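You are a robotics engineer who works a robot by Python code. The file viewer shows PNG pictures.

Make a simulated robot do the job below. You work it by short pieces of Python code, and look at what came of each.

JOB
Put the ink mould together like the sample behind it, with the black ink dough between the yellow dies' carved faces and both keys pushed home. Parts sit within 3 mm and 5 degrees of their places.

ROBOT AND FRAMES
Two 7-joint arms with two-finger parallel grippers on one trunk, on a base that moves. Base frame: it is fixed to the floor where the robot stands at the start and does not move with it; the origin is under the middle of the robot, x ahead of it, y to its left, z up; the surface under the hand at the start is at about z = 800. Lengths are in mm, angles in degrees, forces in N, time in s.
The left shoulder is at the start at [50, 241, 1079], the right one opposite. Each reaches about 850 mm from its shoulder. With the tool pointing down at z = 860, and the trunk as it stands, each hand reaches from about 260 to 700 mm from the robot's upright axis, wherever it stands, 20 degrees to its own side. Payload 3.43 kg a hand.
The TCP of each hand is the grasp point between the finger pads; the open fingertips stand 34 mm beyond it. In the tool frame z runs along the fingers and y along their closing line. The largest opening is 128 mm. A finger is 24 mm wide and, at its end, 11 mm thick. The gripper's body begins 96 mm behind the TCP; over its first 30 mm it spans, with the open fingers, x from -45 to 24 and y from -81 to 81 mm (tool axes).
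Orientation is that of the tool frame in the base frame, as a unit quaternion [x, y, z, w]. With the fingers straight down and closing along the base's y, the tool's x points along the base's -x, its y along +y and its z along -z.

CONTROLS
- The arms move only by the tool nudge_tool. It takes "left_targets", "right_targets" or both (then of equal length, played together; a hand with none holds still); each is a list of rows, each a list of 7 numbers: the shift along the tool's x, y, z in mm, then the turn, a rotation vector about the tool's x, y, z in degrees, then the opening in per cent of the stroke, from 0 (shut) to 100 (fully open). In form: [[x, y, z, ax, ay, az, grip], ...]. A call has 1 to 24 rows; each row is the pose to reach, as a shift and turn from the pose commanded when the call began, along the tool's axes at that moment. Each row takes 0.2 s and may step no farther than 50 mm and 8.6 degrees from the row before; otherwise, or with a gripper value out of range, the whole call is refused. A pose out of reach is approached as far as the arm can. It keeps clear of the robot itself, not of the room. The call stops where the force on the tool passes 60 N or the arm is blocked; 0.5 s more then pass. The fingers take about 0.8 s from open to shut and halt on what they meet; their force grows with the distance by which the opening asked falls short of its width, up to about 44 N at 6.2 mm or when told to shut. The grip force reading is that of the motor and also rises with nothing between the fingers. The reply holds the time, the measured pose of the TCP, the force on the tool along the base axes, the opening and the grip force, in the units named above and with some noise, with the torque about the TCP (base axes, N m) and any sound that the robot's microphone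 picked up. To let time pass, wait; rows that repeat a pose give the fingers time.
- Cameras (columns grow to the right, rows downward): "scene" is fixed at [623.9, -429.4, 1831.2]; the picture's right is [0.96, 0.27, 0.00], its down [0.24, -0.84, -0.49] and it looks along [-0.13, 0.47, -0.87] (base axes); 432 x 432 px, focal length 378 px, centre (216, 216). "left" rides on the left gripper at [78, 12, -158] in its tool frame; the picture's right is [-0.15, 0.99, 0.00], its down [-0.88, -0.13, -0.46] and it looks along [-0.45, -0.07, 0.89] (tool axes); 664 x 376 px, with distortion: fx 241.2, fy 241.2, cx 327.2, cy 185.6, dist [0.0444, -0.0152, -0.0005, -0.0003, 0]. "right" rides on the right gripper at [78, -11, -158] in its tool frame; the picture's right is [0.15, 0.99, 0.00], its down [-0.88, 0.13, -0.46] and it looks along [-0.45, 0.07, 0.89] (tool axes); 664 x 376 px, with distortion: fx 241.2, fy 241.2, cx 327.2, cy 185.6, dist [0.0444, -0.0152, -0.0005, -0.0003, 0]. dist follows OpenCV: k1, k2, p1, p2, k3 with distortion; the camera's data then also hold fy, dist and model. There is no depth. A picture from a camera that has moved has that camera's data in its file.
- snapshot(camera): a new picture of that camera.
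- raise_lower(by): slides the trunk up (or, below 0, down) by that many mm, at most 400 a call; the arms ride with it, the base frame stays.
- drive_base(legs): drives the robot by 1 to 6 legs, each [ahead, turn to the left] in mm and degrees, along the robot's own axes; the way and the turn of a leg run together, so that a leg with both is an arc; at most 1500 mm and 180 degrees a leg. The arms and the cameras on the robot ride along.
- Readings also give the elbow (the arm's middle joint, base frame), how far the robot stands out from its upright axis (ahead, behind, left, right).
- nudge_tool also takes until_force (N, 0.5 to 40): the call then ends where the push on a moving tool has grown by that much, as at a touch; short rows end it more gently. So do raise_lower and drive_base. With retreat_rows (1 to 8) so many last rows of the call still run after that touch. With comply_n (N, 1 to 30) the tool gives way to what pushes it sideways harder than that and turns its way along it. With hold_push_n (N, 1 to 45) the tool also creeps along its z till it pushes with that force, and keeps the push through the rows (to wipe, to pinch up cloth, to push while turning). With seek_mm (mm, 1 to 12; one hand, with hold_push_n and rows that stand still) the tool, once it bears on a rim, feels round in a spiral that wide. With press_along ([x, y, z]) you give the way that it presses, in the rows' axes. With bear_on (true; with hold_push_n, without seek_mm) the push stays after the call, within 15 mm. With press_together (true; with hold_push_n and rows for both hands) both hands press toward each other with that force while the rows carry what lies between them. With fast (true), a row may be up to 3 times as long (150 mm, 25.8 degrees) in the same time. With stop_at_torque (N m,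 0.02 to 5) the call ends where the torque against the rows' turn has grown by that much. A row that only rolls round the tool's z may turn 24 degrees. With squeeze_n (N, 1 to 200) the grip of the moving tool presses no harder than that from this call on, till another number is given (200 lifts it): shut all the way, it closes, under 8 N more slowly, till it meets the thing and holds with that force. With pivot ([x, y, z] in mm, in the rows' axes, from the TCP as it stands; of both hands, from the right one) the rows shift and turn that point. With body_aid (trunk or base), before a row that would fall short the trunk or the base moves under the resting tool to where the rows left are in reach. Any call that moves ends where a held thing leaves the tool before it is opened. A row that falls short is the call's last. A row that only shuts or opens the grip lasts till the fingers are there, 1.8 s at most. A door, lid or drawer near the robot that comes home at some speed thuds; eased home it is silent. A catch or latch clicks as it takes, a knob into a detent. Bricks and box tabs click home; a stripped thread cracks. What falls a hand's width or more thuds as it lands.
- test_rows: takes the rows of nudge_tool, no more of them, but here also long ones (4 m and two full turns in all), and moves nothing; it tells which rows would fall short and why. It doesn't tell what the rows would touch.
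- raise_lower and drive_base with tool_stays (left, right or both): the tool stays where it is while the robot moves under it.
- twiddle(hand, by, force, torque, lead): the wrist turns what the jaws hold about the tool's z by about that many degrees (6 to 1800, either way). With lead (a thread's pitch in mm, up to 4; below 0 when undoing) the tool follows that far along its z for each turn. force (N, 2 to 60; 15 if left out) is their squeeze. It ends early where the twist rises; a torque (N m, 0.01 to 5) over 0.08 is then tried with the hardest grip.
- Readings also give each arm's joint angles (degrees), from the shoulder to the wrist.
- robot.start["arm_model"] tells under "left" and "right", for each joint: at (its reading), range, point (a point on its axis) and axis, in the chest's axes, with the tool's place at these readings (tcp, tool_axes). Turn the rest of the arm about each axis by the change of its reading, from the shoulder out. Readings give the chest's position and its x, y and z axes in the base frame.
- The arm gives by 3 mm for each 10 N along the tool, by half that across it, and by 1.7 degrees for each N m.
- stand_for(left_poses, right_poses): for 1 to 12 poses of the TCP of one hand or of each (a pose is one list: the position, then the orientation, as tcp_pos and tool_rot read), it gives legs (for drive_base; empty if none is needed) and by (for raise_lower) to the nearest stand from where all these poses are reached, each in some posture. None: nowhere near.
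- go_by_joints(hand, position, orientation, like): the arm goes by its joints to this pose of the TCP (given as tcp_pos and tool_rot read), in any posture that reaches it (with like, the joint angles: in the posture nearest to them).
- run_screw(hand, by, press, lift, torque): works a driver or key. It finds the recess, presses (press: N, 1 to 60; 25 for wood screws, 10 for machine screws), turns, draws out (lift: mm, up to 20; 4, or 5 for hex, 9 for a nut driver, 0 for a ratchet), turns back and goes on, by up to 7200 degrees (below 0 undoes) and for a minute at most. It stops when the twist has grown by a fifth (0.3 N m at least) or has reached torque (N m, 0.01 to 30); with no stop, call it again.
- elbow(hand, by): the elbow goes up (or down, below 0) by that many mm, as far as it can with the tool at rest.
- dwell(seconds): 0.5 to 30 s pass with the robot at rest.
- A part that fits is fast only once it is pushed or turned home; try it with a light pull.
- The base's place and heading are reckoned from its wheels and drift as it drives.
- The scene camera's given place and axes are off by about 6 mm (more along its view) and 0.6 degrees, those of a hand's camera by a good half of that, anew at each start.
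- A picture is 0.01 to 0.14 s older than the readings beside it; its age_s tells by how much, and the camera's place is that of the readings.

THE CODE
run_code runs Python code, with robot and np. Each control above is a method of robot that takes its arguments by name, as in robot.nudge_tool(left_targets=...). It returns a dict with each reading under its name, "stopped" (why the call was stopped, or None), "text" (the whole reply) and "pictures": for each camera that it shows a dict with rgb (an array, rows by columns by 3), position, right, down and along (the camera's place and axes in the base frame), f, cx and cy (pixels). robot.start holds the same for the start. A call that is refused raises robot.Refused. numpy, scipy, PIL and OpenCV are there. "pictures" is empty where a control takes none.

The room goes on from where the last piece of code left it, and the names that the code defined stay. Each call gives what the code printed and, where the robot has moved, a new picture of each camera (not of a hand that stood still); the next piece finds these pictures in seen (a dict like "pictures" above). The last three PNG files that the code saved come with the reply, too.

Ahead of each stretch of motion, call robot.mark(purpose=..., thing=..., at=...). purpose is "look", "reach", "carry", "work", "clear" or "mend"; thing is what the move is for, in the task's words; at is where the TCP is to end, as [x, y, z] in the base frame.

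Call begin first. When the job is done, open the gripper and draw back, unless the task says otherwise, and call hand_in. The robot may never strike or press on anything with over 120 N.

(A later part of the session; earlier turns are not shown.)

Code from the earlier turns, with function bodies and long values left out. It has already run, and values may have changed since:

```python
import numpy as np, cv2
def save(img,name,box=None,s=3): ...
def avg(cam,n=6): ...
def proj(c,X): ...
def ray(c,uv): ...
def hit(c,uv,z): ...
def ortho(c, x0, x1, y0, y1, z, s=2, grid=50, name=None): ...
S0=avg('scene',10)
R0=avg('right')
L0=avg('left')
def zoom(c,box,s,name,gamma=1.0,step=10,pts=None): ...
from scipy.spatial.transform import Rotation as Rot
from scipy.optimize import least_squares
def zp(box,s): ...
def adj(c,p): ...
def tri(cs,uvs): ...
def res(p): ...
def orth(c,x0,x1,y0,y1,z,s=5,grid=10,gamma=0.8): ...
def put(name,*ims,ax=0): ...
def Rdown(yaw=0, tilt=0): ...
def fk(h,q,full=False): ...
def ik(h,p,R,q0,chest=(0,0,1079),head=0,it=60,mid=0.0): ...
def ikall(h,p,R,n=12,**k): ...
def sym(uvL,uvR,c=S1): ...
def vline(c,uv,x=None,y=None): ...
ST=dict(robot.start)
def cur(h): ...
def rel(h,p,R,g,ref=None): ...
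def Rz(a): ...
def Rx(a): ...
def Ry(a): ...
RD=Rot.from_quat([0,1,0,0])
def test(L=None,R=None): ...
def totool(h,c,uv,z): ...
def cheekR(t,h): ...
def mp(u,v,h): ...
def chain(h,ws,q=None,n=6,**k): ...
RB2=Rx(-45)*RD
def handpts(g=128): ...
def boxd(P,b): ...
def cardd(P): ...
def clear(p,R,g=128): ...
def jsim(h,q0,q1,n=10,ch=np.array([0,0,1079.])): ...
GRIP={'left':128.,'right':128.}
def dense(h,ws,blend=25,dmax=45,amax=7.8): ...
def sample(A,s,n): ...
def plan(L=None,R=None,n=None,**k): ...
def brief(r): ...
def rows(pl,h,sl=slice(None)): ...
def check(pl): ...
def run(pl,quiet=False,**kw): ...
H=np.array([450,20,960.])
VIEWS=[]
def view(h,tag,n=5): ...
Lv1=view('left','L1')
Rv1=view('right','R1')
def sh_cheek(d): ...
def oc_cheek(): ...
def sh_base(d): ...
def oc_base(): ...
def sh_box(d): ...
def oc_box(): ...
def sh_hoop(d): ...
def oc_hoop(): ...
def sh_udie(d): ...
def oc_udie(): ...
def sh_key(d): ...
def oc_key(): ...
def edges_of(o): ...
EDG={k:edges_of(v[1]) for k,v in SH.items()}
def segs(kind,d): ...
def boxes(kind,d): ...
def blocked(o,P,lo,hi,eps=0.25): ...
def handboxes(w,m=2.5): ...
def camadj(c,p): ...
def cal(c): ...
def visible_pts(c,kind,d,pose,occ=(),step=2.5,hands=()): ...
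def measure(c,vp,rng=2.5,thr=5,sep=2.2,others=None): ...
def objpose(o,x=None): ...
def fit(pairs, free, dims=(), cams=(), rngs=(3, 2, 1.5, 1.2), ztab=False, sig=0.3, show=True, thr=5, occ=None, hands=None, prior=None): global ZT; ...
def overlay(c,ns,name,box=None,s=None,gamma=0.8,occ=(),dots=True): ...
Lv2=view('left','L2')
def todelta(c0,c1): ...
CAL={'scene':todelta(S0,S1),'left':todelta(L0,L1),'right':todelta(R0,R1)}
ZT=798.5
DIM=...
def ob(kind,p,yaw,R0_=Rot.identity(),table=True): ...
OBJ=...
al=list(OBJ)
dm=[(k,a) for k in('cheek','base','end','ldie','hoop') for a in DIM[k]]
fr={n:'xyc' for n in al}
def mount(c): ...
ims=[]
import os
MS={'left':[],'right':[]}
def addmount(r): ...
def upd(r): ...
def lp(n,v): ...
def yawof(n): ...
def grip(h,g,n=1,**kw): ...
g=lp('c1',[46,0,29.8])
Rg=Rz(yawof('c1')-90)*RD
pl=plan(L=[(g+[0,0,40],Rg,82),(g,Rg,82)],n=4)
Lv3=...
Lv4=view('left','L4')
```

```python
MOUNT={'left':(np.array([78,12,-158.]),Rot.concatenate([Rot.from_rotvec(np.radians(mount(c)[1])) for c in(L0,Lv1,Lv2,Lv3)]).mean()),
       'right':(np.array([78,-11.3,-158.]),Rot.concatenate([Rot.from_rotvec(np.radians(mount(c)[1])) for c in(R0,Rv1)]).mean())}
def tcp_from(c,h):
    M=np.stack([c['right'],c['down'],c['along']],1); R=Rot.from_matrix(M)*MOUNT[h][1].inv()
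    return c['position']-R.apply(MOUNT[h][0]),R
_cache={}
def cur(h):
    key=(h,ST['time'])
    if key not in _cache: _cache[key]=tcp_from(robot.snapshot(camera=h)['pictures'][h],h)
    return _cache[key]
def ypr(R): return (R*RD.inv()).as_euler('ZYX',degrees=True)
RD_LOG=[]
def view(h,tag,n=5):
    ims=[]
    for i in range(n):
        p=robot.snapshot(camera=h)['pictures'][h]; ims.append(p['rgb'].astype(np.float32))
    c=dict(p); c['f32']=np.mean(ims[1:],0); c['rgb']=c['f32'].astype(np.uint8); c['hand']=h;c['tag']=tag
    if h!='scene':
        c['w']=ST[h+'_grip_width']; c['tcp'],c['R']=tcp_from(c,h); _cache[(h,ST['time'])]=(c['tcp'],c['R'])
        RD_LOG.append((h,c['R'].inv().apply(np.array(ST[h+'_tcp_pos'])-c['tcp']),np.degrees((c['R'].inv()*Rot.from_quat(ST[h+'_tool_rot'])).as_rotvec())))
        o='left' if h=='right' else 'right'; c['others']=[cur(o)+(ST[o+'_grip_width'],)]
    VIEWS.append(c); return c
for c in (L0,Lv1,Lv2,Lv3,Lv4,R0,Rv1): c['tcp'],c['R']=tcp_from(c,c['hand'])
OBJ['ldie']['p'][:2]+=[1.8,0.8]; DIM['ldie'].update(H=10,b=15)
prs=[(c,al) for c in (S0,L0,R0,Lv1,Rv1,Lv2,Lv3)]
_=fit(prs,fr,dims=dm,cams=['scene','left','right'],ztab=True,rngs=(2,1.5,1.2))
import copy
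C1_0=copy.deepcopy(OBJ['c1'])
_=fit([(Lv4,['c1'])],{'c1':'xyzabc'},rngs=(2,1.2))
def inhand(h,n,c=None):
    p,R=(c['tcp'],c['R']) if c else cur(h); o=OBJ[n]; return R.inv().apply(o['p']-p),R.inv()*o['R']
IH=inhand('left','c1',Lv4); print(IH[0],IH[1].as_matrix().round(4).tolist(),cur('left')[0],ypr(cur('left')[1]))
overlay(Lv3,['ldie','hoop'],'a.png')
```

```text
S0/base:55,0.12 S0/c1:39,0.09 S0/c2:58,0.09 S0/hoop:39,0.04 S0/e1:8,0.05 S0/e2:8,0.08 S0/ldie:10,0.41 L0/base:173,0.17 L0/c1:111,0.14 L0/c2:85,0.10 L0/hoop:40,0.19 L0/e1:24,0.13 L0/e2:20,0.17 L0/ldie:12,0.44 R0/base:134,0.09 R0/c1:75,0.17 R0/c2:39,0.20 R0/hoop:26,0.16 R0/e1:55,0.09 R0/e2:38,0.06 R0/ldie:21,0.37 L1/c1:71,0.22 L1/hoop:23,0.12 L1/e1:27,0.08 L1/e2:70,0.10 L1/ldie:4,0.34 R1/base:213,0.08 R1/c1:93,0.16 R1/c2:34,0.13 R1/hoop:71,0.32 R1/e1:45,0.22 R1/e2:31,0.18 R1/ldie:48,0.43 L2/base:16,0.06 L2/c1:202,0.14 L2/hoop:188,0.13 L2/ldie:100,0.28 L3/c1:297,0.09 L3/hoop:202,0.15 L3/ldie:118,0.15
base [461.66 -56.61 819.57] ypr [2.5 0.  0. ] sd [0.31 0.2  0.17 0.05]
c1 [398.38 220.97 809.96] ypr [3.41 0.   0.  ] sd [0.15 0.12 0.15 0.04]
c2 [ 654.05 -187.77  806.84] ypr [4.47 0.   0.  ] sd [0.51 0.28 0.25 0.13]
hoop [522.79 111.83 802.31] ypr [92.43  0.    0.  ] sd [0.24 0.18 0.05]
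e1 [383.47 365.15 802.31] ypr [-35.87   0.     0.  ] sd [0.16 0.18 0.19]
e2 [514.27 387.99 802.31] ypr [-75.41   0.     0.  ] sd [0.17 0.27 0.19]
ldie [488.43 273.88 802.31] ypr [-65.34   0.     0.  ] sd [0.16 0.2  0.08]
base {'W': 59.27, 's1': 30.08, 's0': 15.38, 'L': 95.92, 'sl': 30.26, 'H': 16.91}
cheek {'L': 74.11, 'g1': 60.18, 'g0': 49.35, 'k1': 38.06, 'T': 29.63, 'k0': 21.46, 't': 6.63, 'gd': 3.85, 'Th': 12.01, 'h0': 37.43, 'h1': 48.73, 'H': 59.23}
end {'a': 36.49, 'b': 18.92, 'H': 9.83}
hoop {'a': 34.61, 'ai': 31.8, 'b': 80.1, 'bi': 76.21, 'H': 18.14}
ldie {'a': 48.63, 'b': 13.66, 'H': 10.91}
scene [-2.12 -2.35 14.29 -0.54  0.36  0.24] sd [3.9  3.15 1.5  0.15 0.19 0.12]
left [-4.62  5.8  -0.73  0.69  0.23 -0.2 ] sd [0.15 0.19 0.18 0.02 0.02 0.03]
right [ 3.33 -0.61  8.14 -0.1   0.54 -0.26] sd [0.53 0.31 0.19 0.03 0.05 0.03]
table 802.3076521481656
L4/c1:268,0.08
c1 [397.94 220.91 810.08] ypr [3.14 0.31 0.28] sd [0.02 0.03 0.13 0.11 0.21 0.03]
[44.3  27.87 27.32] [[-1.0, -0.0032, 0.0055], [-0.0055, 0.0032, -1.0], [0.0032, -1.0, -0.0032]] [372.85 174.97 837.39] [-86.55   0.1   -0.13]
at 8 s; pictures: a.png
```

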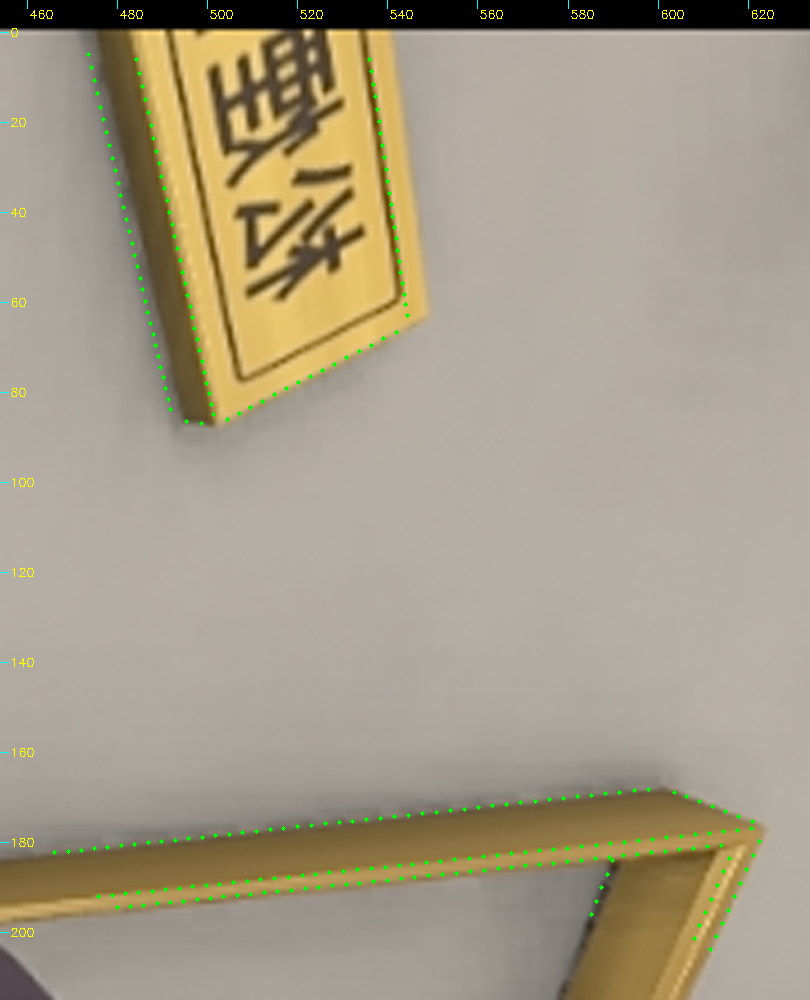

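```python
src2=r'''
def cal(c): return camadj(c,CAL[c['hand']]+c.get('dv',0))
def fit(pairs,free,dims=(),cams=(),rngs=(3,2,1.5,1.2),ztab=False,sig=0.3,show=True,thr=5,occ=None,hands=None,prior=None,vs=None):
    global ZT
    idx=[(n,'xyzabc'.index(a)) for n,f in free.items() for a in f]
    V=[c for c,ns in pairs if c['hand']!='scene'] if vs else []
    for rg in rngs:
        Ms=[]
        for c,ns in pairs:
            cc=cal(c); vps={}
            for n in ns:
                o=OBJ[n]; oc=[(OBJ[m]['kind'],DIM[OBJ[m]['kind']],objpose(OBJ[m])) for m in list(ns)+list(occ or []) if m!=n]
                vp=visible_pts(cc,o['kind'],DIM[o['kind']],objpose(o),oc,hands=hands or c.get('others',()))
                if vp is not None: vps[n]=vp
            for n,vp in vps.items():
                ot=[v for m,v in vps.items() if m!=n]
                m=measure(cc,vp,rg,thr,others=(np.concatenate([v[2] for v in ot]),np.concatenate([v[3] for v in ot])) if ot else None)
                if len(m[0]): Ms.append((c,n,m))
        used=sorted({n for c,n,m in Ms}|set(free))
        def unpack(x):
            X={n:np.zeros(6) for n in OBJ}
            for (n,a),v in zip(idx,x): X[n][a]=v
            k=len(idx); D={a:dict(b) for a,b in DIM.items()}
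            for (a,b),v in zip(dims,x[k:]): D[a][b]+=v
            k+=len(dims); Cc={h:CAL[h]+(x[k+6*cams.index(h):k+6*cams.index(h)+6] if h in cams else 0) for h in CAL}
            k+=6*len(cams); dv={id(c):c.get('dv',0)+x[k+6*i:k+6*i+6] for i,c in enumerate(V)}
            if ztab:
                for n in OBJ:
                    if OBJ[n].get('table'): X[n][2]+=x[-1]
            return X,D,Cc,dv
        def f(x,parts=False):
            X,D,Cc,dv=unpack(x); r=[]; cache={}; W={}
            for n in used:
                o=OBJ[n]; p,R=objpose(o,X[n]); W[n]=segs(o['kind'],D[o['kind']])@R.as_matrix().T+p
            for c,n,(ei,tt,uv,N) in Ms:
                if id(c) not in cache: cache[id(c)]=camadj(c,Cc[c['hand']]+dv.get(id(c),c.get('dv',0)))
                S=W[n]; P=S[ei,0]+(S[ei,1]-S[ei,0])*tt[:,None]
                r.append(((proj(cache[id(c)],P)-uv)*N).sum(1)/sig*(0.6 if c['hand']=='scene' else 1))
            if parts: return r
            r=np.concatenate(r); fs=1.5 if rg<=2 else 3; r=[np.sign(r)*fs*np.sqrt(np.log1p((r/fs)**2))]
            for h in cams: r.append(Cc[h]/np.array([5,5,7,.5,.5,.5] if h=='scene' else [3.5,3.5,3.5,.35,.35,.35]))
            for c in V:
                d=dv[id(c)]; r.append(d[3:]/vs[1]); r.append((d[:3]+np.cross(np.radians(d[3:]),[0,0,176.]))/vs[0])
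            r.append(x[:len(idx)+len(dims)]/(prior or 8))
            return np.concatenate(r)
        nx=len(idx)+len(dims)+6*len(cams)+6*len(V)+bool(ztab)
        o_=least_squares(f,np.zeros(nx),max_nfev=12)
        X,D,Cc,dv=unpack(o_.x); rr=f(o_.x,True)
        for n in OBJ: OBJ[n]['p'],OBJ[n]['R']=objpose(OBJ[n],X[n])
        DIM.update(D); CAL.update(Cc)
        for c in V: c['dv']=dv[id(c)]
        if ztab: ZT+=o_.x[-1]
    if show:
        print(' '.join('%s/%s:%d,%.2f'%(c['tag'],n,len(r),np.median(np.abs(r))*sig) for (c,n,m),r in zip(Ms,rr)))
        try: sd=np.sqrt(np.diag(np.linalg.inv(o_.jac.T@o_.jac)))
        except Exception: sd=np.zeros(nx)
        for n in free: print(n,OBJ[n]['p'],'ypr',(OBJ[n]['R']*OBJ[n].get('R0',Rot.identity()).inv()).as_euler('ZYX',degrees=True),'sd',np.array([s for (m,a),s in zip(idx,sd) if m==n]))
        for k in sorted({a for a,b in dims}): print(k,{a:round(float(b),2) for a,b in DIM[k].items()})
        for i,h in enumerate(cams): print(h,CAL[h],'sd',sd[len(idx)+len(dims)+6*i:][:6])
        for c in V:
            p1,R1_=tcp_from(camadj(c,c['dv']),c['hand']); print(' ',c['tag'],'tcp shift',p1-c['tcp'],'turn',np.degrees((R1_*c['R'].inv()).as_rotvec()))
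        if ztab: print('table',ZT)
    return Ms
'''
exec(src2)
OBJ['c1']=C1_0
DIM['ldie'].update(H=8.5,b=15.2); OBJ['ldie']['p'][:2]+=[2.0,0.9]
_=fit(prs,fr,dims=dm,cams=['scene','left','right'],ztab=True,rngs=(1.5,1.2,1.2),vs=(0.7,0.1))
overlay(Lv3,['ldie','hoop'],'a.png')
```

```text
S0/base:55,0.11 S0/c1:39,0.10 S0/c2:58,0.04 S0/hoop:38,0.05 S0/e1:8,0.04 S0/e2:8,0.04 S0/ldie:10,0.10 L0/base:172,0.07 L0/c1:111,0.07 L0/c2:88,0.07 L0/hoop:39,0.08 L0/e1:23,0.17 L0/e2:20,0.07 L0/ldie:5,0.18 R0/base:134,0.07 R0/c1:75,0.08 R0/c2:35,0.18 R0/hoop:25,0.11 R0/e1:56,0.07 R0/e2:36,0.07 R0/ldie:3,0.03 L1/base:17,0.08 L1/c1:71,0.07 L1/hoop:34,0.06 L1/e1:26,0.08 L1/e2:71,0.07 L1/ldie:4,0.12 R1/base:214,0.07 R1/c1:90,0.09 R1/c2:16,0.06 R1/hoop:72,0.20 R1/e1:46,0.07 R1/e2:27,0.18 R1/ldie:49,0.09 L2/base:14,0.06 L2/c1:203,0.07 L2/hoop:157,0.07 L2/ldie:102,0.08 L3/c1:343,0.07 L3/hoop:219,0.08 L3/ldie:122,0.07
base [465.15 -59.35 817.98] ypr [2.56 0.   0.  ] sd [1.14 1.02 0.16 0.13]
c1 [401.14 220.97 807.05] ypr [3.31 0.   0.  ] sd [0.74 0.62 0.15 0.13]
c2 [ 658.78 -191.56  807.25] ypr [4.79 0.   0.  ] sd [1.66 1.44 0.29 0.17]
hoop [527.09 110.47 799.83] ypr [92.35  0.    0.  ] sd [1.04 0.84 0.14]
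e1 [385.95 366.51 799.83] ypr [-35.7   0.    0. ] sd [0.73 0.69 0.21]
e2 [517.96 390.   799.83] ypr [-75.1   0.    0. ] sd [0.94 0.88 0.22]
ldie [493.66 275.12 799.83] ypr [-65.14   0.     0.  ] sd [0.88 0.75 0.14]
base {'W': 59.94, 's1': 30.42, 's0': 15.52, 'L': 96.96, 'sl': 30.52, 'H': 16.95}
cheek {'L': 74.87, 'g1': 60.88, 'g0': 49.74, 'k1': 38.41, 'T': 29.84, 'k0': 21.56, 't': 6.72, 'gd': 4.12, 'Th': 12.12, 'h0': 37.65, 'h1': 49.06, 'H': 59.59}
end {'a': 36.87, 'b': 19.29, 'H': 9.22}
hoop {'a': 35.11, 'ai': 32.3, 'b': 80.93, 'bi': 77.08, 'H': 17.9}
ldie {'a': 49.56, 'b': 15.16, 'H': 8.84}
scene [ 0.   -0.74  6.17 -0.61  0.4   0.23] sd [3.6  2.89 3.1  0.14 0.17 0.16]
left [-2.38  1.96 -1.17  0.03  0.23 -0.16] sd [0.73 0.86 1.14 0.07 0.08 0.12]
right [ 2.32  1.34  6.1  -0.21  0.4  -0.44] sd [1.07 1.3  1.31 0.1  0.1  0.12]
  L0 tcp shift [ 0.37 -0.34  0.02] turn [-0.06 -0.07  0.05]
  R0 tcp shift [-0.28  0.01  0.14] turn [ 0.01  0.02 -0.07]
  L1 tcp shift [-0.84  0.77  0.17] turn [ 0.02 -0.01  0.09]
  R1 tcp shift [ 0.43  0.3  -0.16] turn [-0.   -0.1   0.06]
  L2 tcp shift [0.22 0.22 0.64] turn [ 0.08 -0.02 -0.09]
  L3 tcp shift [ 0.12 -1.   -0.76] turn [-0.01 -0.04 -0.02]
table 799.8255994207849
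at 8 s; pictures: a.png
```

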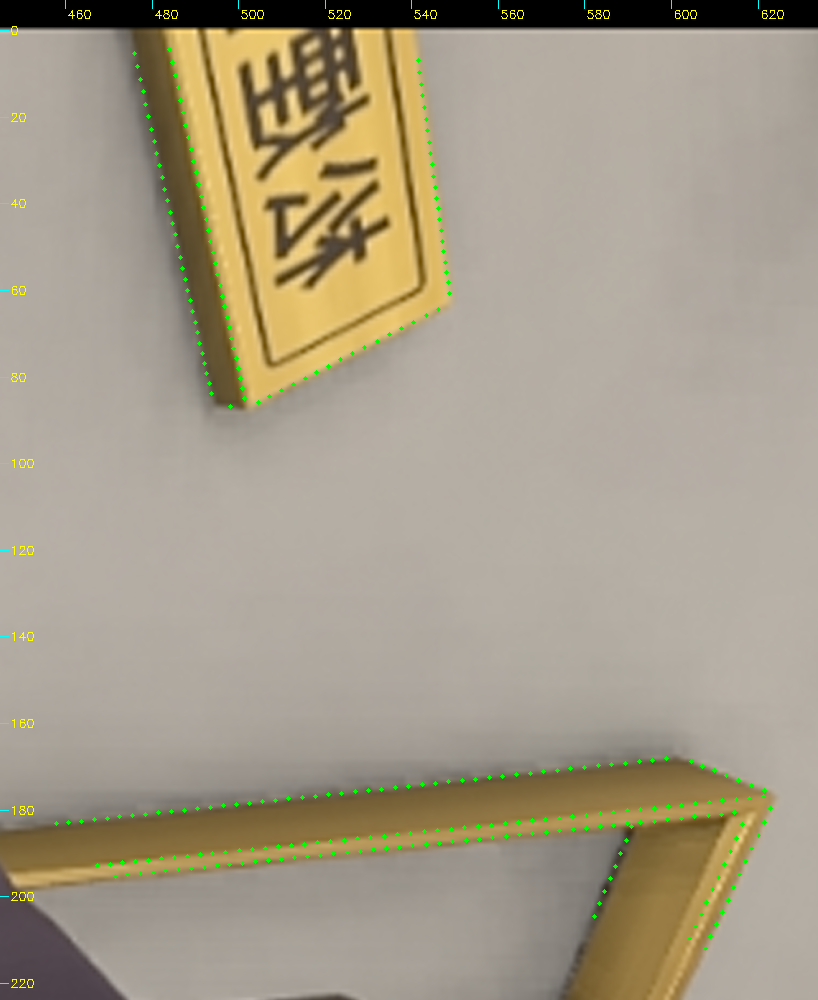

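```python
Lv4['dv']=Lv3['dv'].copy()
C1_0=copy.deepcopy(OBJ['c1'])
_=fit([(Lv4,['c1'])],{'c1':'xyc'},rngs=(2,1.2))
def vtcp(c): return tcp_from(camadj(c,c.get('dv',np.zeros(6))),c['hand'])
def inhand(c,n):
    p,R=vtcp(c); o=OBJ[n]; return R.inv().apply(o['p']-p),R.inv()*o['R']
IH=inhand(Lv4,'c1'); print(IH[0],IH[1].as_matrix().round(4).tolist())
def hand_for(ih,p,R):
    Rh=R*ih[1].inv(); return np.array(p,float)-Rh.apply(ih[0]),Rh
def held(n,ih,p,R): OBJ[n]['p']=p+R.apply(ih[0]); OBJ[n]['R']=R*ih[1]; OBJ[n]['table']=False
s2=np.sqrt(.5)
RC=cheekR([0,s2,s2],[0,-s2,s2]); pC=H-RC.apply([0,0,30])
pa,Ra=hand_for(IH,pC,RC); print(pa,ypr(Ra))
p0,R0_=cur('left')
pl=plan(L=[(p0+[0,0,45],R0_,40),([430,130,950],Rx(-15)*Rz(-45)*RD,40),(pa,Ra,40)])
for w in pl['left']:
    P=(w[1]*IH[1]).apply(segs('cheek',DIM['cheek']).reshape(-1,3))+w[0]+w[1].apply(IH[0]); pr,Rr=cur('right')
    print(np.round(w[0]),'low',P[:,2].min().round(),'to right tips',np.linalg.norm(P-(pr+Rr.apply([0,0,34])),axis=1).min().round())
if check(pl):
    robot.mark(purpose='carry',thing='first side board, to the right hand to stand it up',at=[float(v) for v in pa])
    r=run(pl)
    Lv5=view('left','L5'); Rv5=view('right','R5')
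    held('c1',IH,Lv5['tcp'],Lv5['R'])
    overlay(Lv5,['c1'],'a.png'); overlay(Rv5,['c1'],'b.png')
```

```text
L4/c1:258,0.08
c1 [400.64 220.87 807.05] ypr [3.04 0.   0.  ] sd [0.02 0.03 0.03]
[45.11 30.47 29.61] [[-1.0, 0.0016, 0.0069], [-0.0069, -0.0015, -1.0], [-0.0016, -1.0, 0.0016]]
[495.37  40.84 980.99] [  0.22   0.34 -45.09]
[373. 175. 863.] low 827.0 to right tips 258.0
[380. 169. 891.] low 851.0 to right tips 236.0
[390. 162. 903.] low 857.0 to right tips 223.0
[400. 154. 914.] low 863.0 to right tips 203.0
[409. 146. 926.] low 871.0 to right tips 183.0
[419. 139. 937.] low 878.0 to right tips 164.0
[429. 131. 948.] low 886.0 to right tips 146.0
[438. 119. 954.] low 889.0 to right tips 130.0
[447. 107. 958.] low 892.0 to right tips 116.0
[456.  94. 962.] low 897.0 to right tips 104.0
[465.  82. 967.] low 903.0 to right tips 95.0
[474.  69. 971.] low 909.0 to right tips 85.0
[484.  57. 975.] low 916.0 to right tips 76.0
[491.  46. 979.] low 922.0 to right tips 71.0
[495.  41. 981.] low 925.0 to right tips 64.0
left 15 rows; nearest ('panel', 112) lowest 829
every row is in reach
t 11.9 stopped: None
  left [496.1, 39.7, 978.5] ypr [  0.32   0.13 -45.03] F [-0.6, -0.6, -0.4] M [0.0, -0.02, -0.02] w 59.5 gf 44.1 q [ 89.  40. -77.  92. 118. -67.  50.]
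  right [450.5, -60.5, 1041.0] ypr [-0.11  0.04 44.77] F [0.9, -0.5, 0.0] M [0.02, -0.05, 0.01] w 44.0 gf 0.0 q [  88.   44.  -63.  100.  -64.   77. -120.]
  ["left joints allow a turn about the tool's z of: [220.0, -150.0]", 'chest position: [-0.4, -0.3, 1078.6]']
at 12 s; pictures: scene, left, a.png, b.png
```

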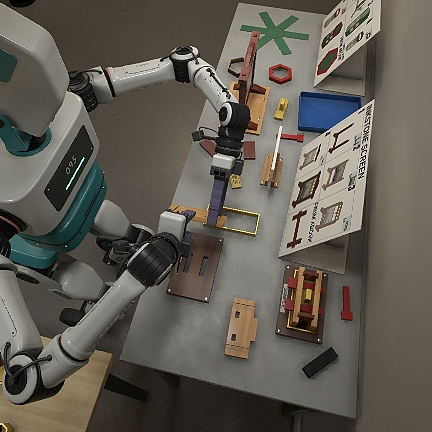

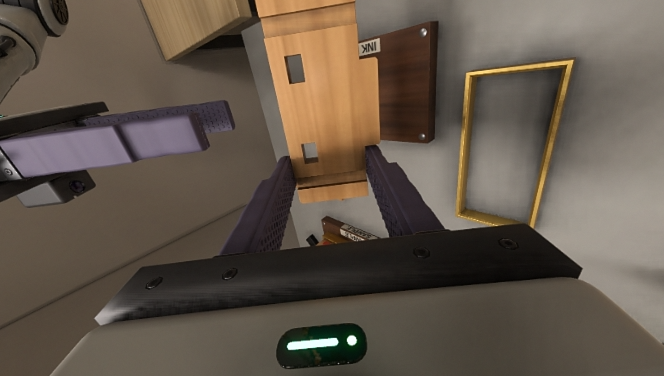

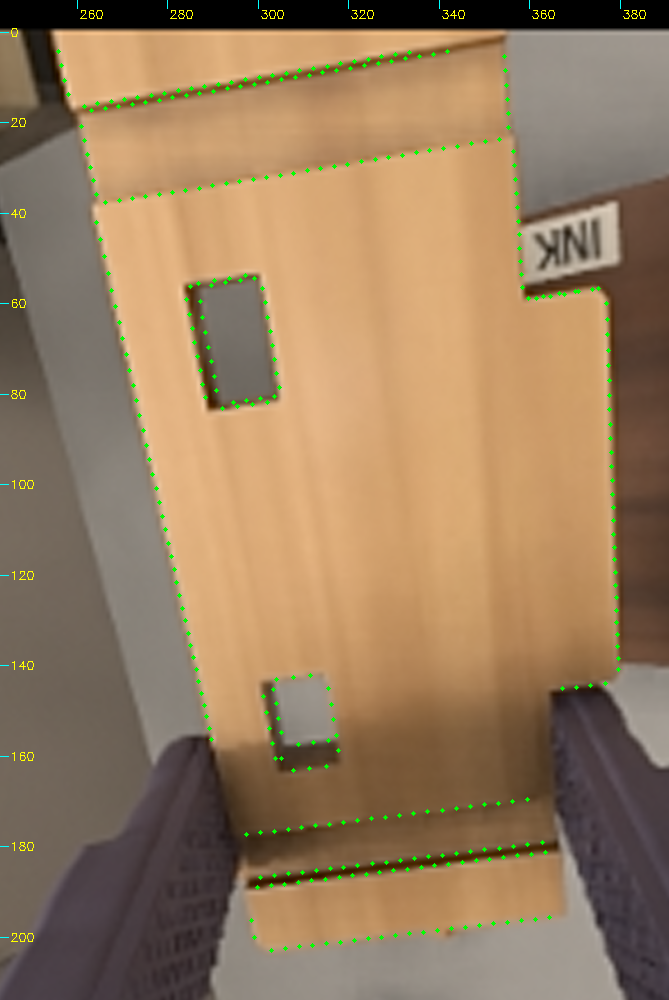

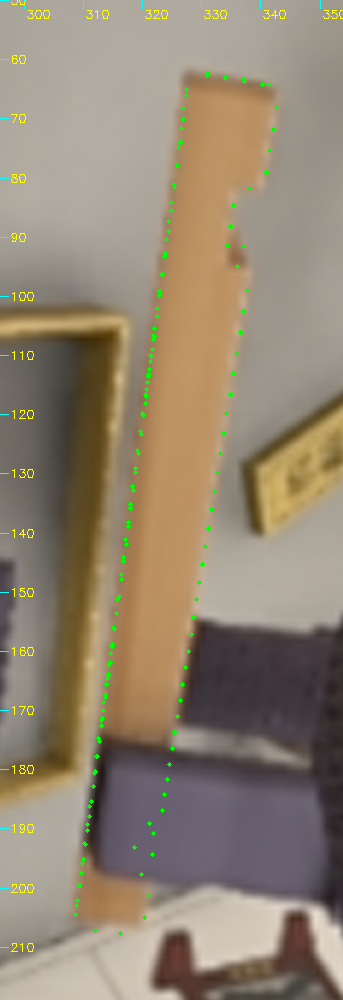

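```python
OBJ['c1_0']=C1_0; OBJ['c1_h']=copy.deepcopy(OBJ['c1']); OBJ['c1_h']['R0']=RC
al0=['base','c1_0','c2','hoop','e1','e2','ldie']; al1=['base','c1_h','c2','hoop','e1','e2','ldie']
PRS=[(c,al0) for c in (S0,L0,R0,Lv1,Rv1,Lv2,Lv3)]+[(Lv5,al1),(Rv5,al1)]
FR={n:'xyc' for n in al0}; FR.update(base='xyzc',c1_0='xyzc',c2='xyzc',c1_h='xyzabc')
_=fit(PRS,FR,dims=dm,cams=['scene','left','right'],ztab=True,rngs=(2,1.2,1.2),vs=(0.7,0.1))
def goal_from(c,p,R):
    """pose to ask for (in the frame of the given camera places) so that the hand as seen in view c gets to p,R"""
    pv,Rv=vtcp(c); return c['tcp']+c['R'].apply(Rv.inv().apply(np.array(p)-pv)),c['R']*Rv.inv()*R
o=OBJ['c1_h']; Rb=o['R']*Rot.from_matrix(np.array([[-1,0,0],[0,1,0],[0,0,-1.]])); pb=lp('c1_h',[0,0,66])
print(pb,ypr(Rb),cur('right')[0],ypr(cur('right')[1]))
```

```text
S0/base:55,0.12 S0/c1_0:39,0.10 S0/c2:58,0.05 S0/hoop:37,0.11 S0/e1:8,0.04 S0/e2:8,0.05 S0/ldie:10,0.11 L0/base:172,0.07 L0/c1_0:110,0.08 L0/c2:90,0.06 L0/hoop:39,0.18 L0/e1:23,0.17 L0/e2:20,0.08 L0/ldie:5,0.05 R0/base:134,0.07 R0/c1_0:75,0.09 R0/c2:37,0.17 R0/hoop:23,0.07 R0/e1:56,0.07 R0/e2:34,0.08 R0/ldie:4,0.11 L1/base:13,0.09 L1/c1_0:72,0.08 L1/hoop:32,0.07 L1/e1:26,0.07 L1/e2:70,0.06 L1/ldie:6,0.08 R1/base:213,0.08 R1/c1_0:92,0.08 R1/c2:12,0.08 R1/hoop:50,0.20 R1/e1:46,0.07 R1/e2:22,0.17 R1/ldie:48,0.09 L2/base:13,0.08 L2/c1_0:201,0.07 L2/hoop:205,0.16 L2/ldie:102,0.09 L3/c1_0:291,0.07 L3/hoop:216,0.17 L3/ldie:123,0.07 L5/base:132,0.08 L5/c1_h:265,0.07 L5/c2:1,0.53 L5/hoop:307,0.18 R5/base:217,0.08 R5/c1_h:52,0.19 R5/c2:15,0.08 R5/hoop:53,0.20 R5/e1:46,0.07 R5/e2:22,0.15 R5/ldie:48,0.08
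base [465.01 -59.94 818.3 ] ypr [2.43 0.   0.  ] sd [0.71 0.78 0.13 0.09]
c1_0 [401.22 220.72 807.3 ] ypr [3.22 0.   0.  ] sd [0.55 0.46 0.13 0.08]
c2 [ 658.64 -192.42  807.53] ypr [4.75 0.   0.  ] sd [1.03 1.08 0.26 0.13]
hoop [526.51 110.1  800.13] ypr [92.39  0.    0.  ] sd [0.68 0.57 0.09]
e1 [386.2  366.38 800.13] ypr [-35.72   0.     0.  ] sd [0.59 0.53 0.18]
e2 [518.11 389.76 800.13] ypr [-75.2   0.    0. ] sd [0.72 0.58 0.19]
ldie [493.56 274.77 800.13] ypr [-65.36   0.     0.  ] sd [0.64 0.5  0.1 ]
c1_h [451.74  41.45 938.  ] ypr [-0.01 -0.13 -0.22] sd [0.64 0.62 0.92 0.17 0.07 0.1 ]
base {'W': 59.88, 's1': 30.41, 's0': 15.52, 'L': 96.97, 'sl': 30.55, 'H': 17.01}
cheek {'L': 74.87, 'g1': 61.16, 'g0': 49.71, 'k1': 38.43, 'T': 29.82, 'k0': 21.54, 't': 6.81, 'gd': 4.08, 'Th': 12.1, 'h0': 37.68, 'h1': 49.08, 'H': 59.66}
end {'a': 36.78, 'b': 19.3, 'H': 9.14}
hoop {'a': 35.34, 'ai': 32.47, 'b': 80.11, 'bi': 77.26, 'H': 18.01}
ldie {'a': 49.61, 'b': 15.11, 'H': 8.88}
scene [-1.   -0.49  4.5  -0.6   0.44  0.26] sd [3.51 2.82 2.33 0.13 0.17 0.13]
left [-1.31  2.23 -1.32  0.02  0.03 -0.15] sd [0.57 0.56 0.83 0.06 0.07 0.08]
right [ 2.22  1.61  5.61 -0.22  0.38 -0.43] sd [0.96 0.88 0.89 0.08 0.08 0.08]
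  L0 tcp shift [ 0.47 -0.68  0.06] turn [ 0.08 -0.07  0.07]
  R0 tcp shift [-0.29 -0.25  0.18] turn [ 0.02  0.08 -0.1 ]
  L1 tcp shift [-0.82  1.    0.46] turn [ 0.06 -0.06  0.12]
  R1 tcp shift [ 0.28  0.14 -0.14] turn [ 0.03 -0.07  0.05]
  L2 tcp shift [0.22 0.47 0.79] turn [-0.01 -0.01 -0.06]
  L3 tcp shift [-0.22 -1.09 -0.72] turn [ 0.15  0.02 -0.05]
  L5 tcp shift [ 0.24  0.02 -0.74] turn [-0.16 -0.1  -0.01]
  R5 tcp shift [0.16 0.36 0.15] turn [-0.04 -0.09 -0.02]
table 800.1324304017947
[451.62  -5.04 984.84] [-0.01 -0.13 44.78] [ 449.13  -60.84 1040.17] [ 0.    0.15 44.86]
at 12 s; pictures: none, as the robot has not moved
```

```python
pg,Rg=goal_from(Rv5,pb,Rb)
pl=plan(R=[(pg,Rg,34)],n=4)
if check(pl):
    robot.mark(purpose='reach',thing='first side board, top edge',at=[float(v) for v in pg])
    r=run(pl)
    Rv6=view('right','R6'); Lv6=view('left','L6')
    print(Rv6['tcp'],ypr(Rv6['R']),Lv6['tcp'],Lv5['tcp'])
    _=fit([(Rv6,['c1_h','base','hoop','ldie','e1']),(Lv6,['c1_h','base','hoop'])],{'c1_h':'xyzabc'},vs=(0.7,0.1),rngs=(2.5,1.5,1.2))
    ih=inhand(Rv6,'c1_h'); print(ih[0],ih[1].as_matrix().round(4).tolist())
    overlay(Rv6,['c1_h'],'a.png',box=(280,0,380,230))
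```

```text
right 4 rows; nearest ('panel', 246) lowest 941
every row is in reach
t 13.5 stopped: None
  left [496.2, 39.6, 978.2] ypr [  0.5    0.58 -45.03] F [0.5, 0.2, -0.3] M [0.02, -0.04, -0.01] w 59.5 gf 43.6 q [ 89.  40. -77.  92. 118. -68.  50.]
  right [453.0, -5.0, 983.1] ypr [ 0.12 -0.3  44.92] F [0.1, -0.6, 0.5] M [-0.01, 0.03, 0.01] w 33.8 gf 0.0 q [  83.   38.  -67.  102.  -72.   69. -118.]
  ["right joints allow a turn about the tool's z of: [350.0, -50.0]", 'chest position: [-0.3, -0.3, 1078.6]']
[453.07  -4.85 983.86] [ 0.27 -0.4  44.88] [496.44  39.97 980.57] [496.41  40.59 981.09]
R6/c1_h:76,0.21 R6/base:441,0.08 R6/hoop:43,0.17 R6/ldie:51,0.18 R6/e1:53,0.06 L6/c1_h:238,0.08 L6/base:133,0.08 L6/hoop:293,0.19
c1_h [451.52  41.53 938.22] ypr [-0.12  0.3  -0.01] sd [0.09 0.13 0.12 0.14 0.05 0.05]
  R6 tcp shift [-0.83 -0.48  0.2 ] turn [-0.04 -0.04 -0.16]
  L6 tcp shift [ 0.29  0.61 -0.46] turn [-0.18 -0.02  0.03]
[ 0.98  0.91 65.54] [[-0.9999, -0.0119, -0.0065], [-0.0119, 0.9999, -0.0026], [0.0065, -0.0026, -1.0]]
at 14 s; pictures: scene, right, a.png
```

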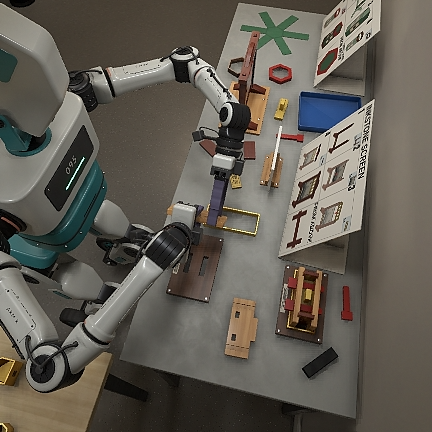

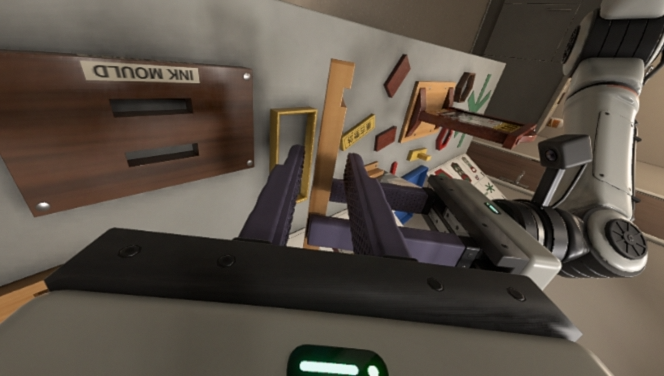

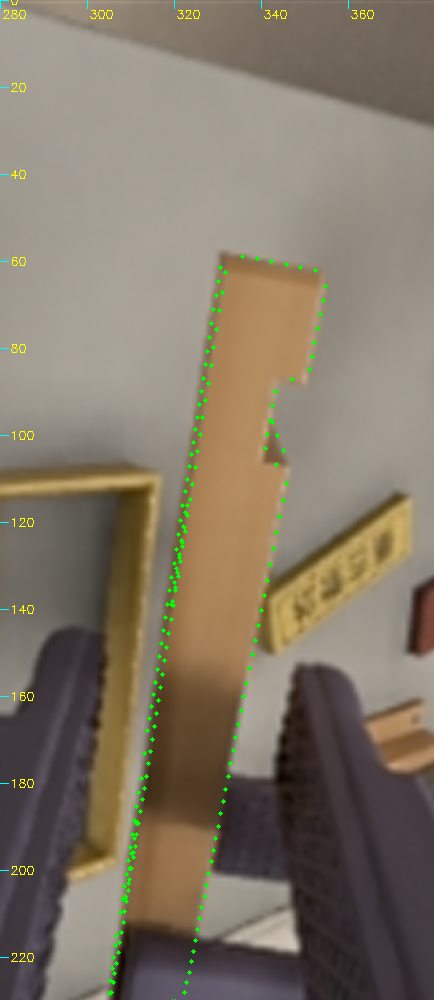

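```python
robot.mark(purpose='reach',thing='first side board, top edge',at=[float(v) for v in pg])
r=grip('right',0)
if 11<r['right_grip_width']<15:
    robot.mark(purpose='clear',thing='first side board',at=[float(v) for v in cur('left')[0]])
    r=grip('left',76)
    Rv7=view('right','R7'); Lv7=view('left','L7')
    OBJ['c1']=copy.deepcopy(OBJ['c1_h'])
    _=fit([(Rv7,['c1','base','hoop','ldie','e1']),(Lv7,['c1','base','hoop'])],{'c1':'xyzabc'},vs=(0.7,0.1),rngs=(2.5,1.5,1.2))
    IH=inhand(Rv7,'c1'); print(IH[0],IH[1].as_matrix().round(4).tolist())
    overlay(Rv7,['c1'],'a.png',box=(280,0,380,230)); overlay(Lv7,['c1'],'b.png')
```

```text
t 14.1 stopped: None
  left [496.2, 40.0, 978.6] ypr [  0.5    0.58 -45.03] F [-0.1, 1.7, -0.5] M [-0.04, -0.05, 0.02] w 59.5 gf 43.4 q [ 89.  40. -77.  92. 118. -67.  50.]
  right [453.1, -5.2, 982.9] ypr [ 0.12 -0.3  44.92] F [0.5, -0.4, 0.5] M [0.01, 0.04, -0.06] w 13.1 gf 44.1 q [  83.   38.  -67.  102.  -72.   69. -118.]
  ["right joints allow a turn about the tool's z of: [350.0, -50.0]", 'chest position: [-0.4, -0.3, 1078.6]']
t 14.9 stopped: None
  left [496.3, 40.0, 978.5] ypr [  0.5    0.58 -45.03] F [0.3, -0.1, -0.3] M [0.02, 0.03, 0.01] w 76.6 gf 0.2 q [ 89.  40. -77.  92. 118. -67.  50.]
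  right [453.1, -5.1, 983.6] ypr [ 0.12 -0.3  44.77] F [-0.1, 0.0, -0.1] M [-0.01, -0.02, 0.01] w 13.1 gf 43.6 q [  83.   38.  -67.  102.  -72.   69. -117.]
  ["left joints allow a turn about the tool's z of: [220.0, -150.0]", 'chest position: [-0.3, -0.3, 1078.6]']
R7/c1:43,0.46 R7/base:449,0.08 R7/hoop:57,0.20 R7/ldie:49,0.17 R7/e1:53,0.08 L7/c1:278,0.08 L7/base:129,0.09 L7/hoop:271,0.19
c1 [451.46  41.6  938.94] ypr [ 0.32 -0.06 -0.33] sd [0.09 0.14 0.13 0.15 0.07 0.06]
  R7 tcp shift [-1.08 -1.29  0.1 ] turn [ 0.03 -0.06 -0.11]
  L7 tcp shift [ 0.2   0.57 -0.5 ] turn [-0.16 -0.07  0.03]
[ 1.04  1.22 65.54] [[-1.0, -0.0001, -0.0076], [-0.0001, 1.0, 0.002], [0.0076, 0.002, -1.0]]
at 15 s; pictures: scene, right, left, a.png, b.png
```

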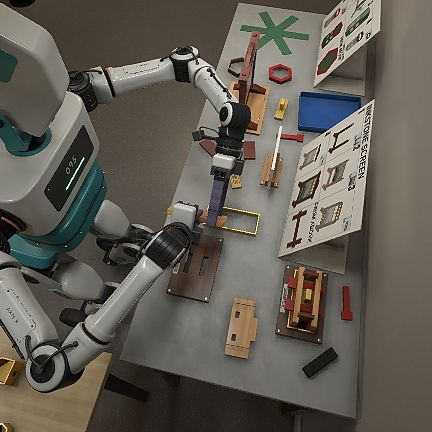

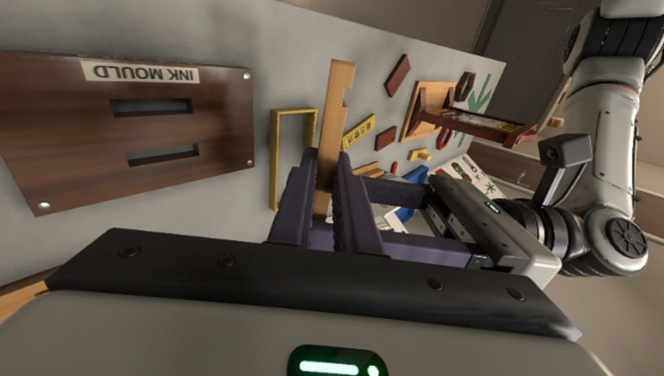

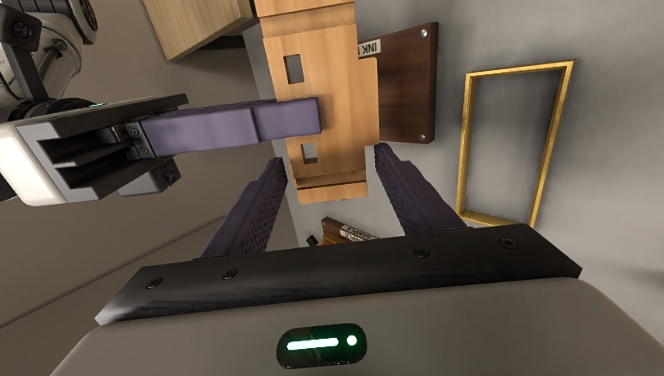

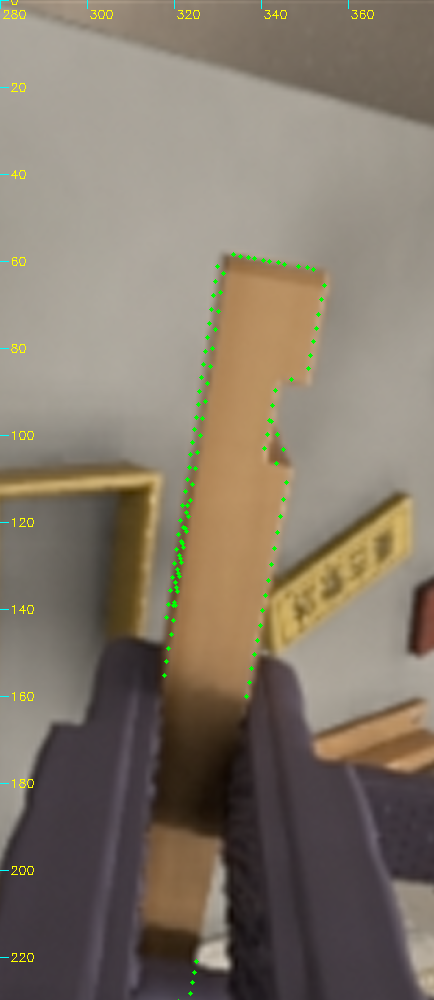

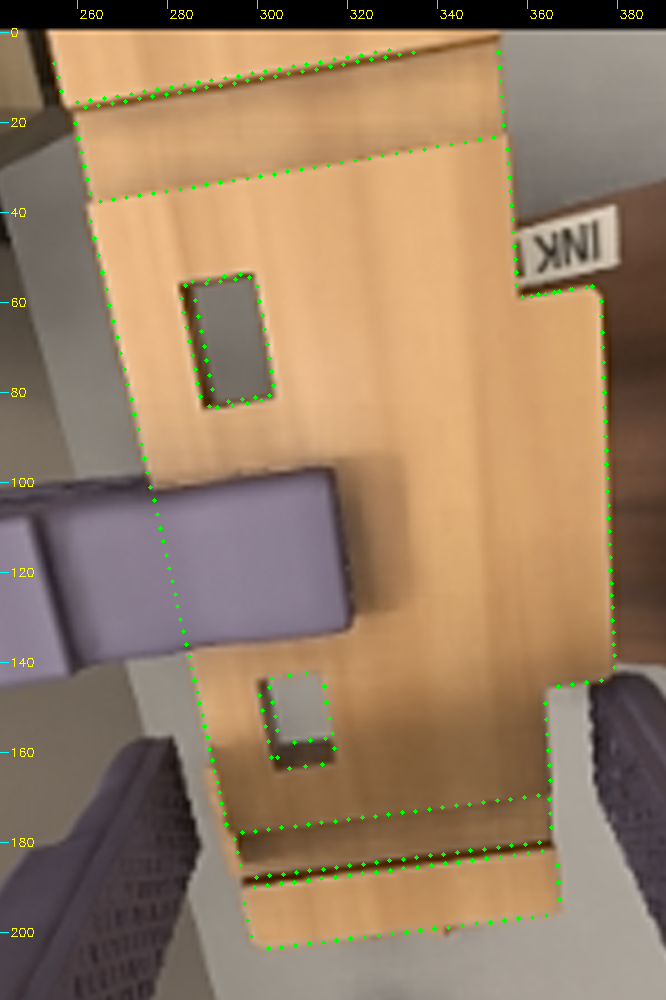

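```python
# the top's outer and end edges are chamfered: leave them out of the model
E=EDG['cheek']; keep=[]
for A,B in E:
    top=A[2]==4 and B[2]==4
    keep.append(not(top and((A[1]==0 and B[1]==0) or (A[0]==B[0] and A[0] in(0,11)))))
EDG['cheek']=E[np.array(keep)]
def bp(u,v,h): return lp('base',[u,v,h])
def cheek_goal(side,up):
    # side -1: near slot, grooves ahead; +1: far slot, grooves toward the robot
    Rb_=OBJ['base']['R']; return bp(side*22.97,0,up),Rb_*cheekR([-side,0,0],[0,0,1])
pc,Rc=cheek_goal(-1,24); pg,Rg=hand_for(IH,pc,Rc); print(pg,ypr(Rg))
pL,RL=cur('left'); pR,RR=cur('right')
waitL=np.array([450,150,1075.])
plL=plan(L=[(pL-RL.apply([0,0,60]),RL,70),(waitL,RB2,34)],n=5)['left']
plR=plan(R=[(pR+[0,-15,0],RR,0),(pg+[0,0,45],Rx(8)*Rz(12)*Rg,0),(pg,Rg,0)])['right']
plR=[(pR,RR,0)]*2+plR; plL=plL+[plL[-1]]*(len(plR)-len(plL))
pl={'left':plL,'right':plR}
for w,v in zip(plR,plL):
    P=(w[1]*IH[1]).apply(segs('cheek',DIM['cheek']).reshape(-1,3))+w[0]+w[1].apply(IH[0])
    A=v[1].apply(handpts(v[2]))+v[0]; B=np.r_[P,w[1].apply(handpts(14))+w[0]]
    print(np.round(w[0]),'low',P[:,2].min().round(),'hands apart',np.linalg.norm(A[:,None]-B[None],axis=2).min().round())
if check(pl):
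    robot.mark(purpose='carry',thing='first side board, to the near slot',at=[float(v) for v in pg])
    r=run(pl)
    Rv8=view('right','R8')
    held('c1',IH,Rv8['tcp'],Rv8['R'])
    _=fit([(Rv8,['base'])],{},vs=(1.5,0.3),rngs=(3,2,1.2),occ=['c1'])
    held('c1',IH,*vtcp(Rv8))
    overlay(Rv8,['c1','base'],'a.png')
```

```text
[440.73 -61.52 907.85] [-87.57  -0.43   0.11]
[453.  -4. 984.] low 925.0 hands apart 12.0
[453.  -4. 984.] low 925.0 hands apart 41.0
[453. -21. 983.] low 922.0 hands apart 87.0
[452. -25. 980.] low 915.0 hands apart 120.0
[450. -29. 977.] low 909.0 hands apart 129.0
[449. -33. 974.] low 903.0 hands apart 126.0
[448. -37. 972.] low 897.0 hands apart 123.0
[447. -40. 969.] low 891.0 hands apart 121.0
[446. -44. 966.] low 887.0 hands apart 122.0
[445. -48. 963.] low 882.0 hands apart 124.0
[444. -52. 960.] low 879.0 hands apart 116.0
[442. -56. 957.] low 875.0 hands apart 104.0
[441. -60. 954.] low 873.0 hands apart 96.0
[441. -62. 939.] low 859.0 hands apart 81.0
[441. -62. 919.] low 840.0 hands apart 69.0
[441. -62. 908.] low 830.0 hands apart 68.0
left 16 rows; nearest ('panel', 114) lowest 940
right 16 rows; nearest ('sample', 241) lowest 874
every row is in reach
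t 18.6 stopped: None
  left [449.8, 148.8, 1073.4] ypr [  0.06   0.15 -44.92] F [0.6, 0.0, 0.3] M [-0.02, -0.02, -0.03] w 34.7 gf 0.1 q [ 96.  55. -69.  96. 128. -82.  49.]
  right [438.5, -62.3, 906.1] ypr [-87.73  -0.33   0.16] F [1.0, 0.4, 0.0] M [0.01, -0.03, 0.01] w 13.1 gf 43.5 q [ 99.  23. -90.  97. -81.  93. -18.]
  ["left joints allow a turn about the tool's z of: [230.0, -130.0]", "right joints allow a turn about the tool's z of: [190.0, -150.0]", 'chest position: [-0.5, -0.7, 1079.1]']
R8/base:221,0.08
  R8 tcp shift [-0.54 -0.12 -0.27] turn [-0.03 -0.37 -0.1 ]
at 19 s; pictures: scene, right, left, a.png
```

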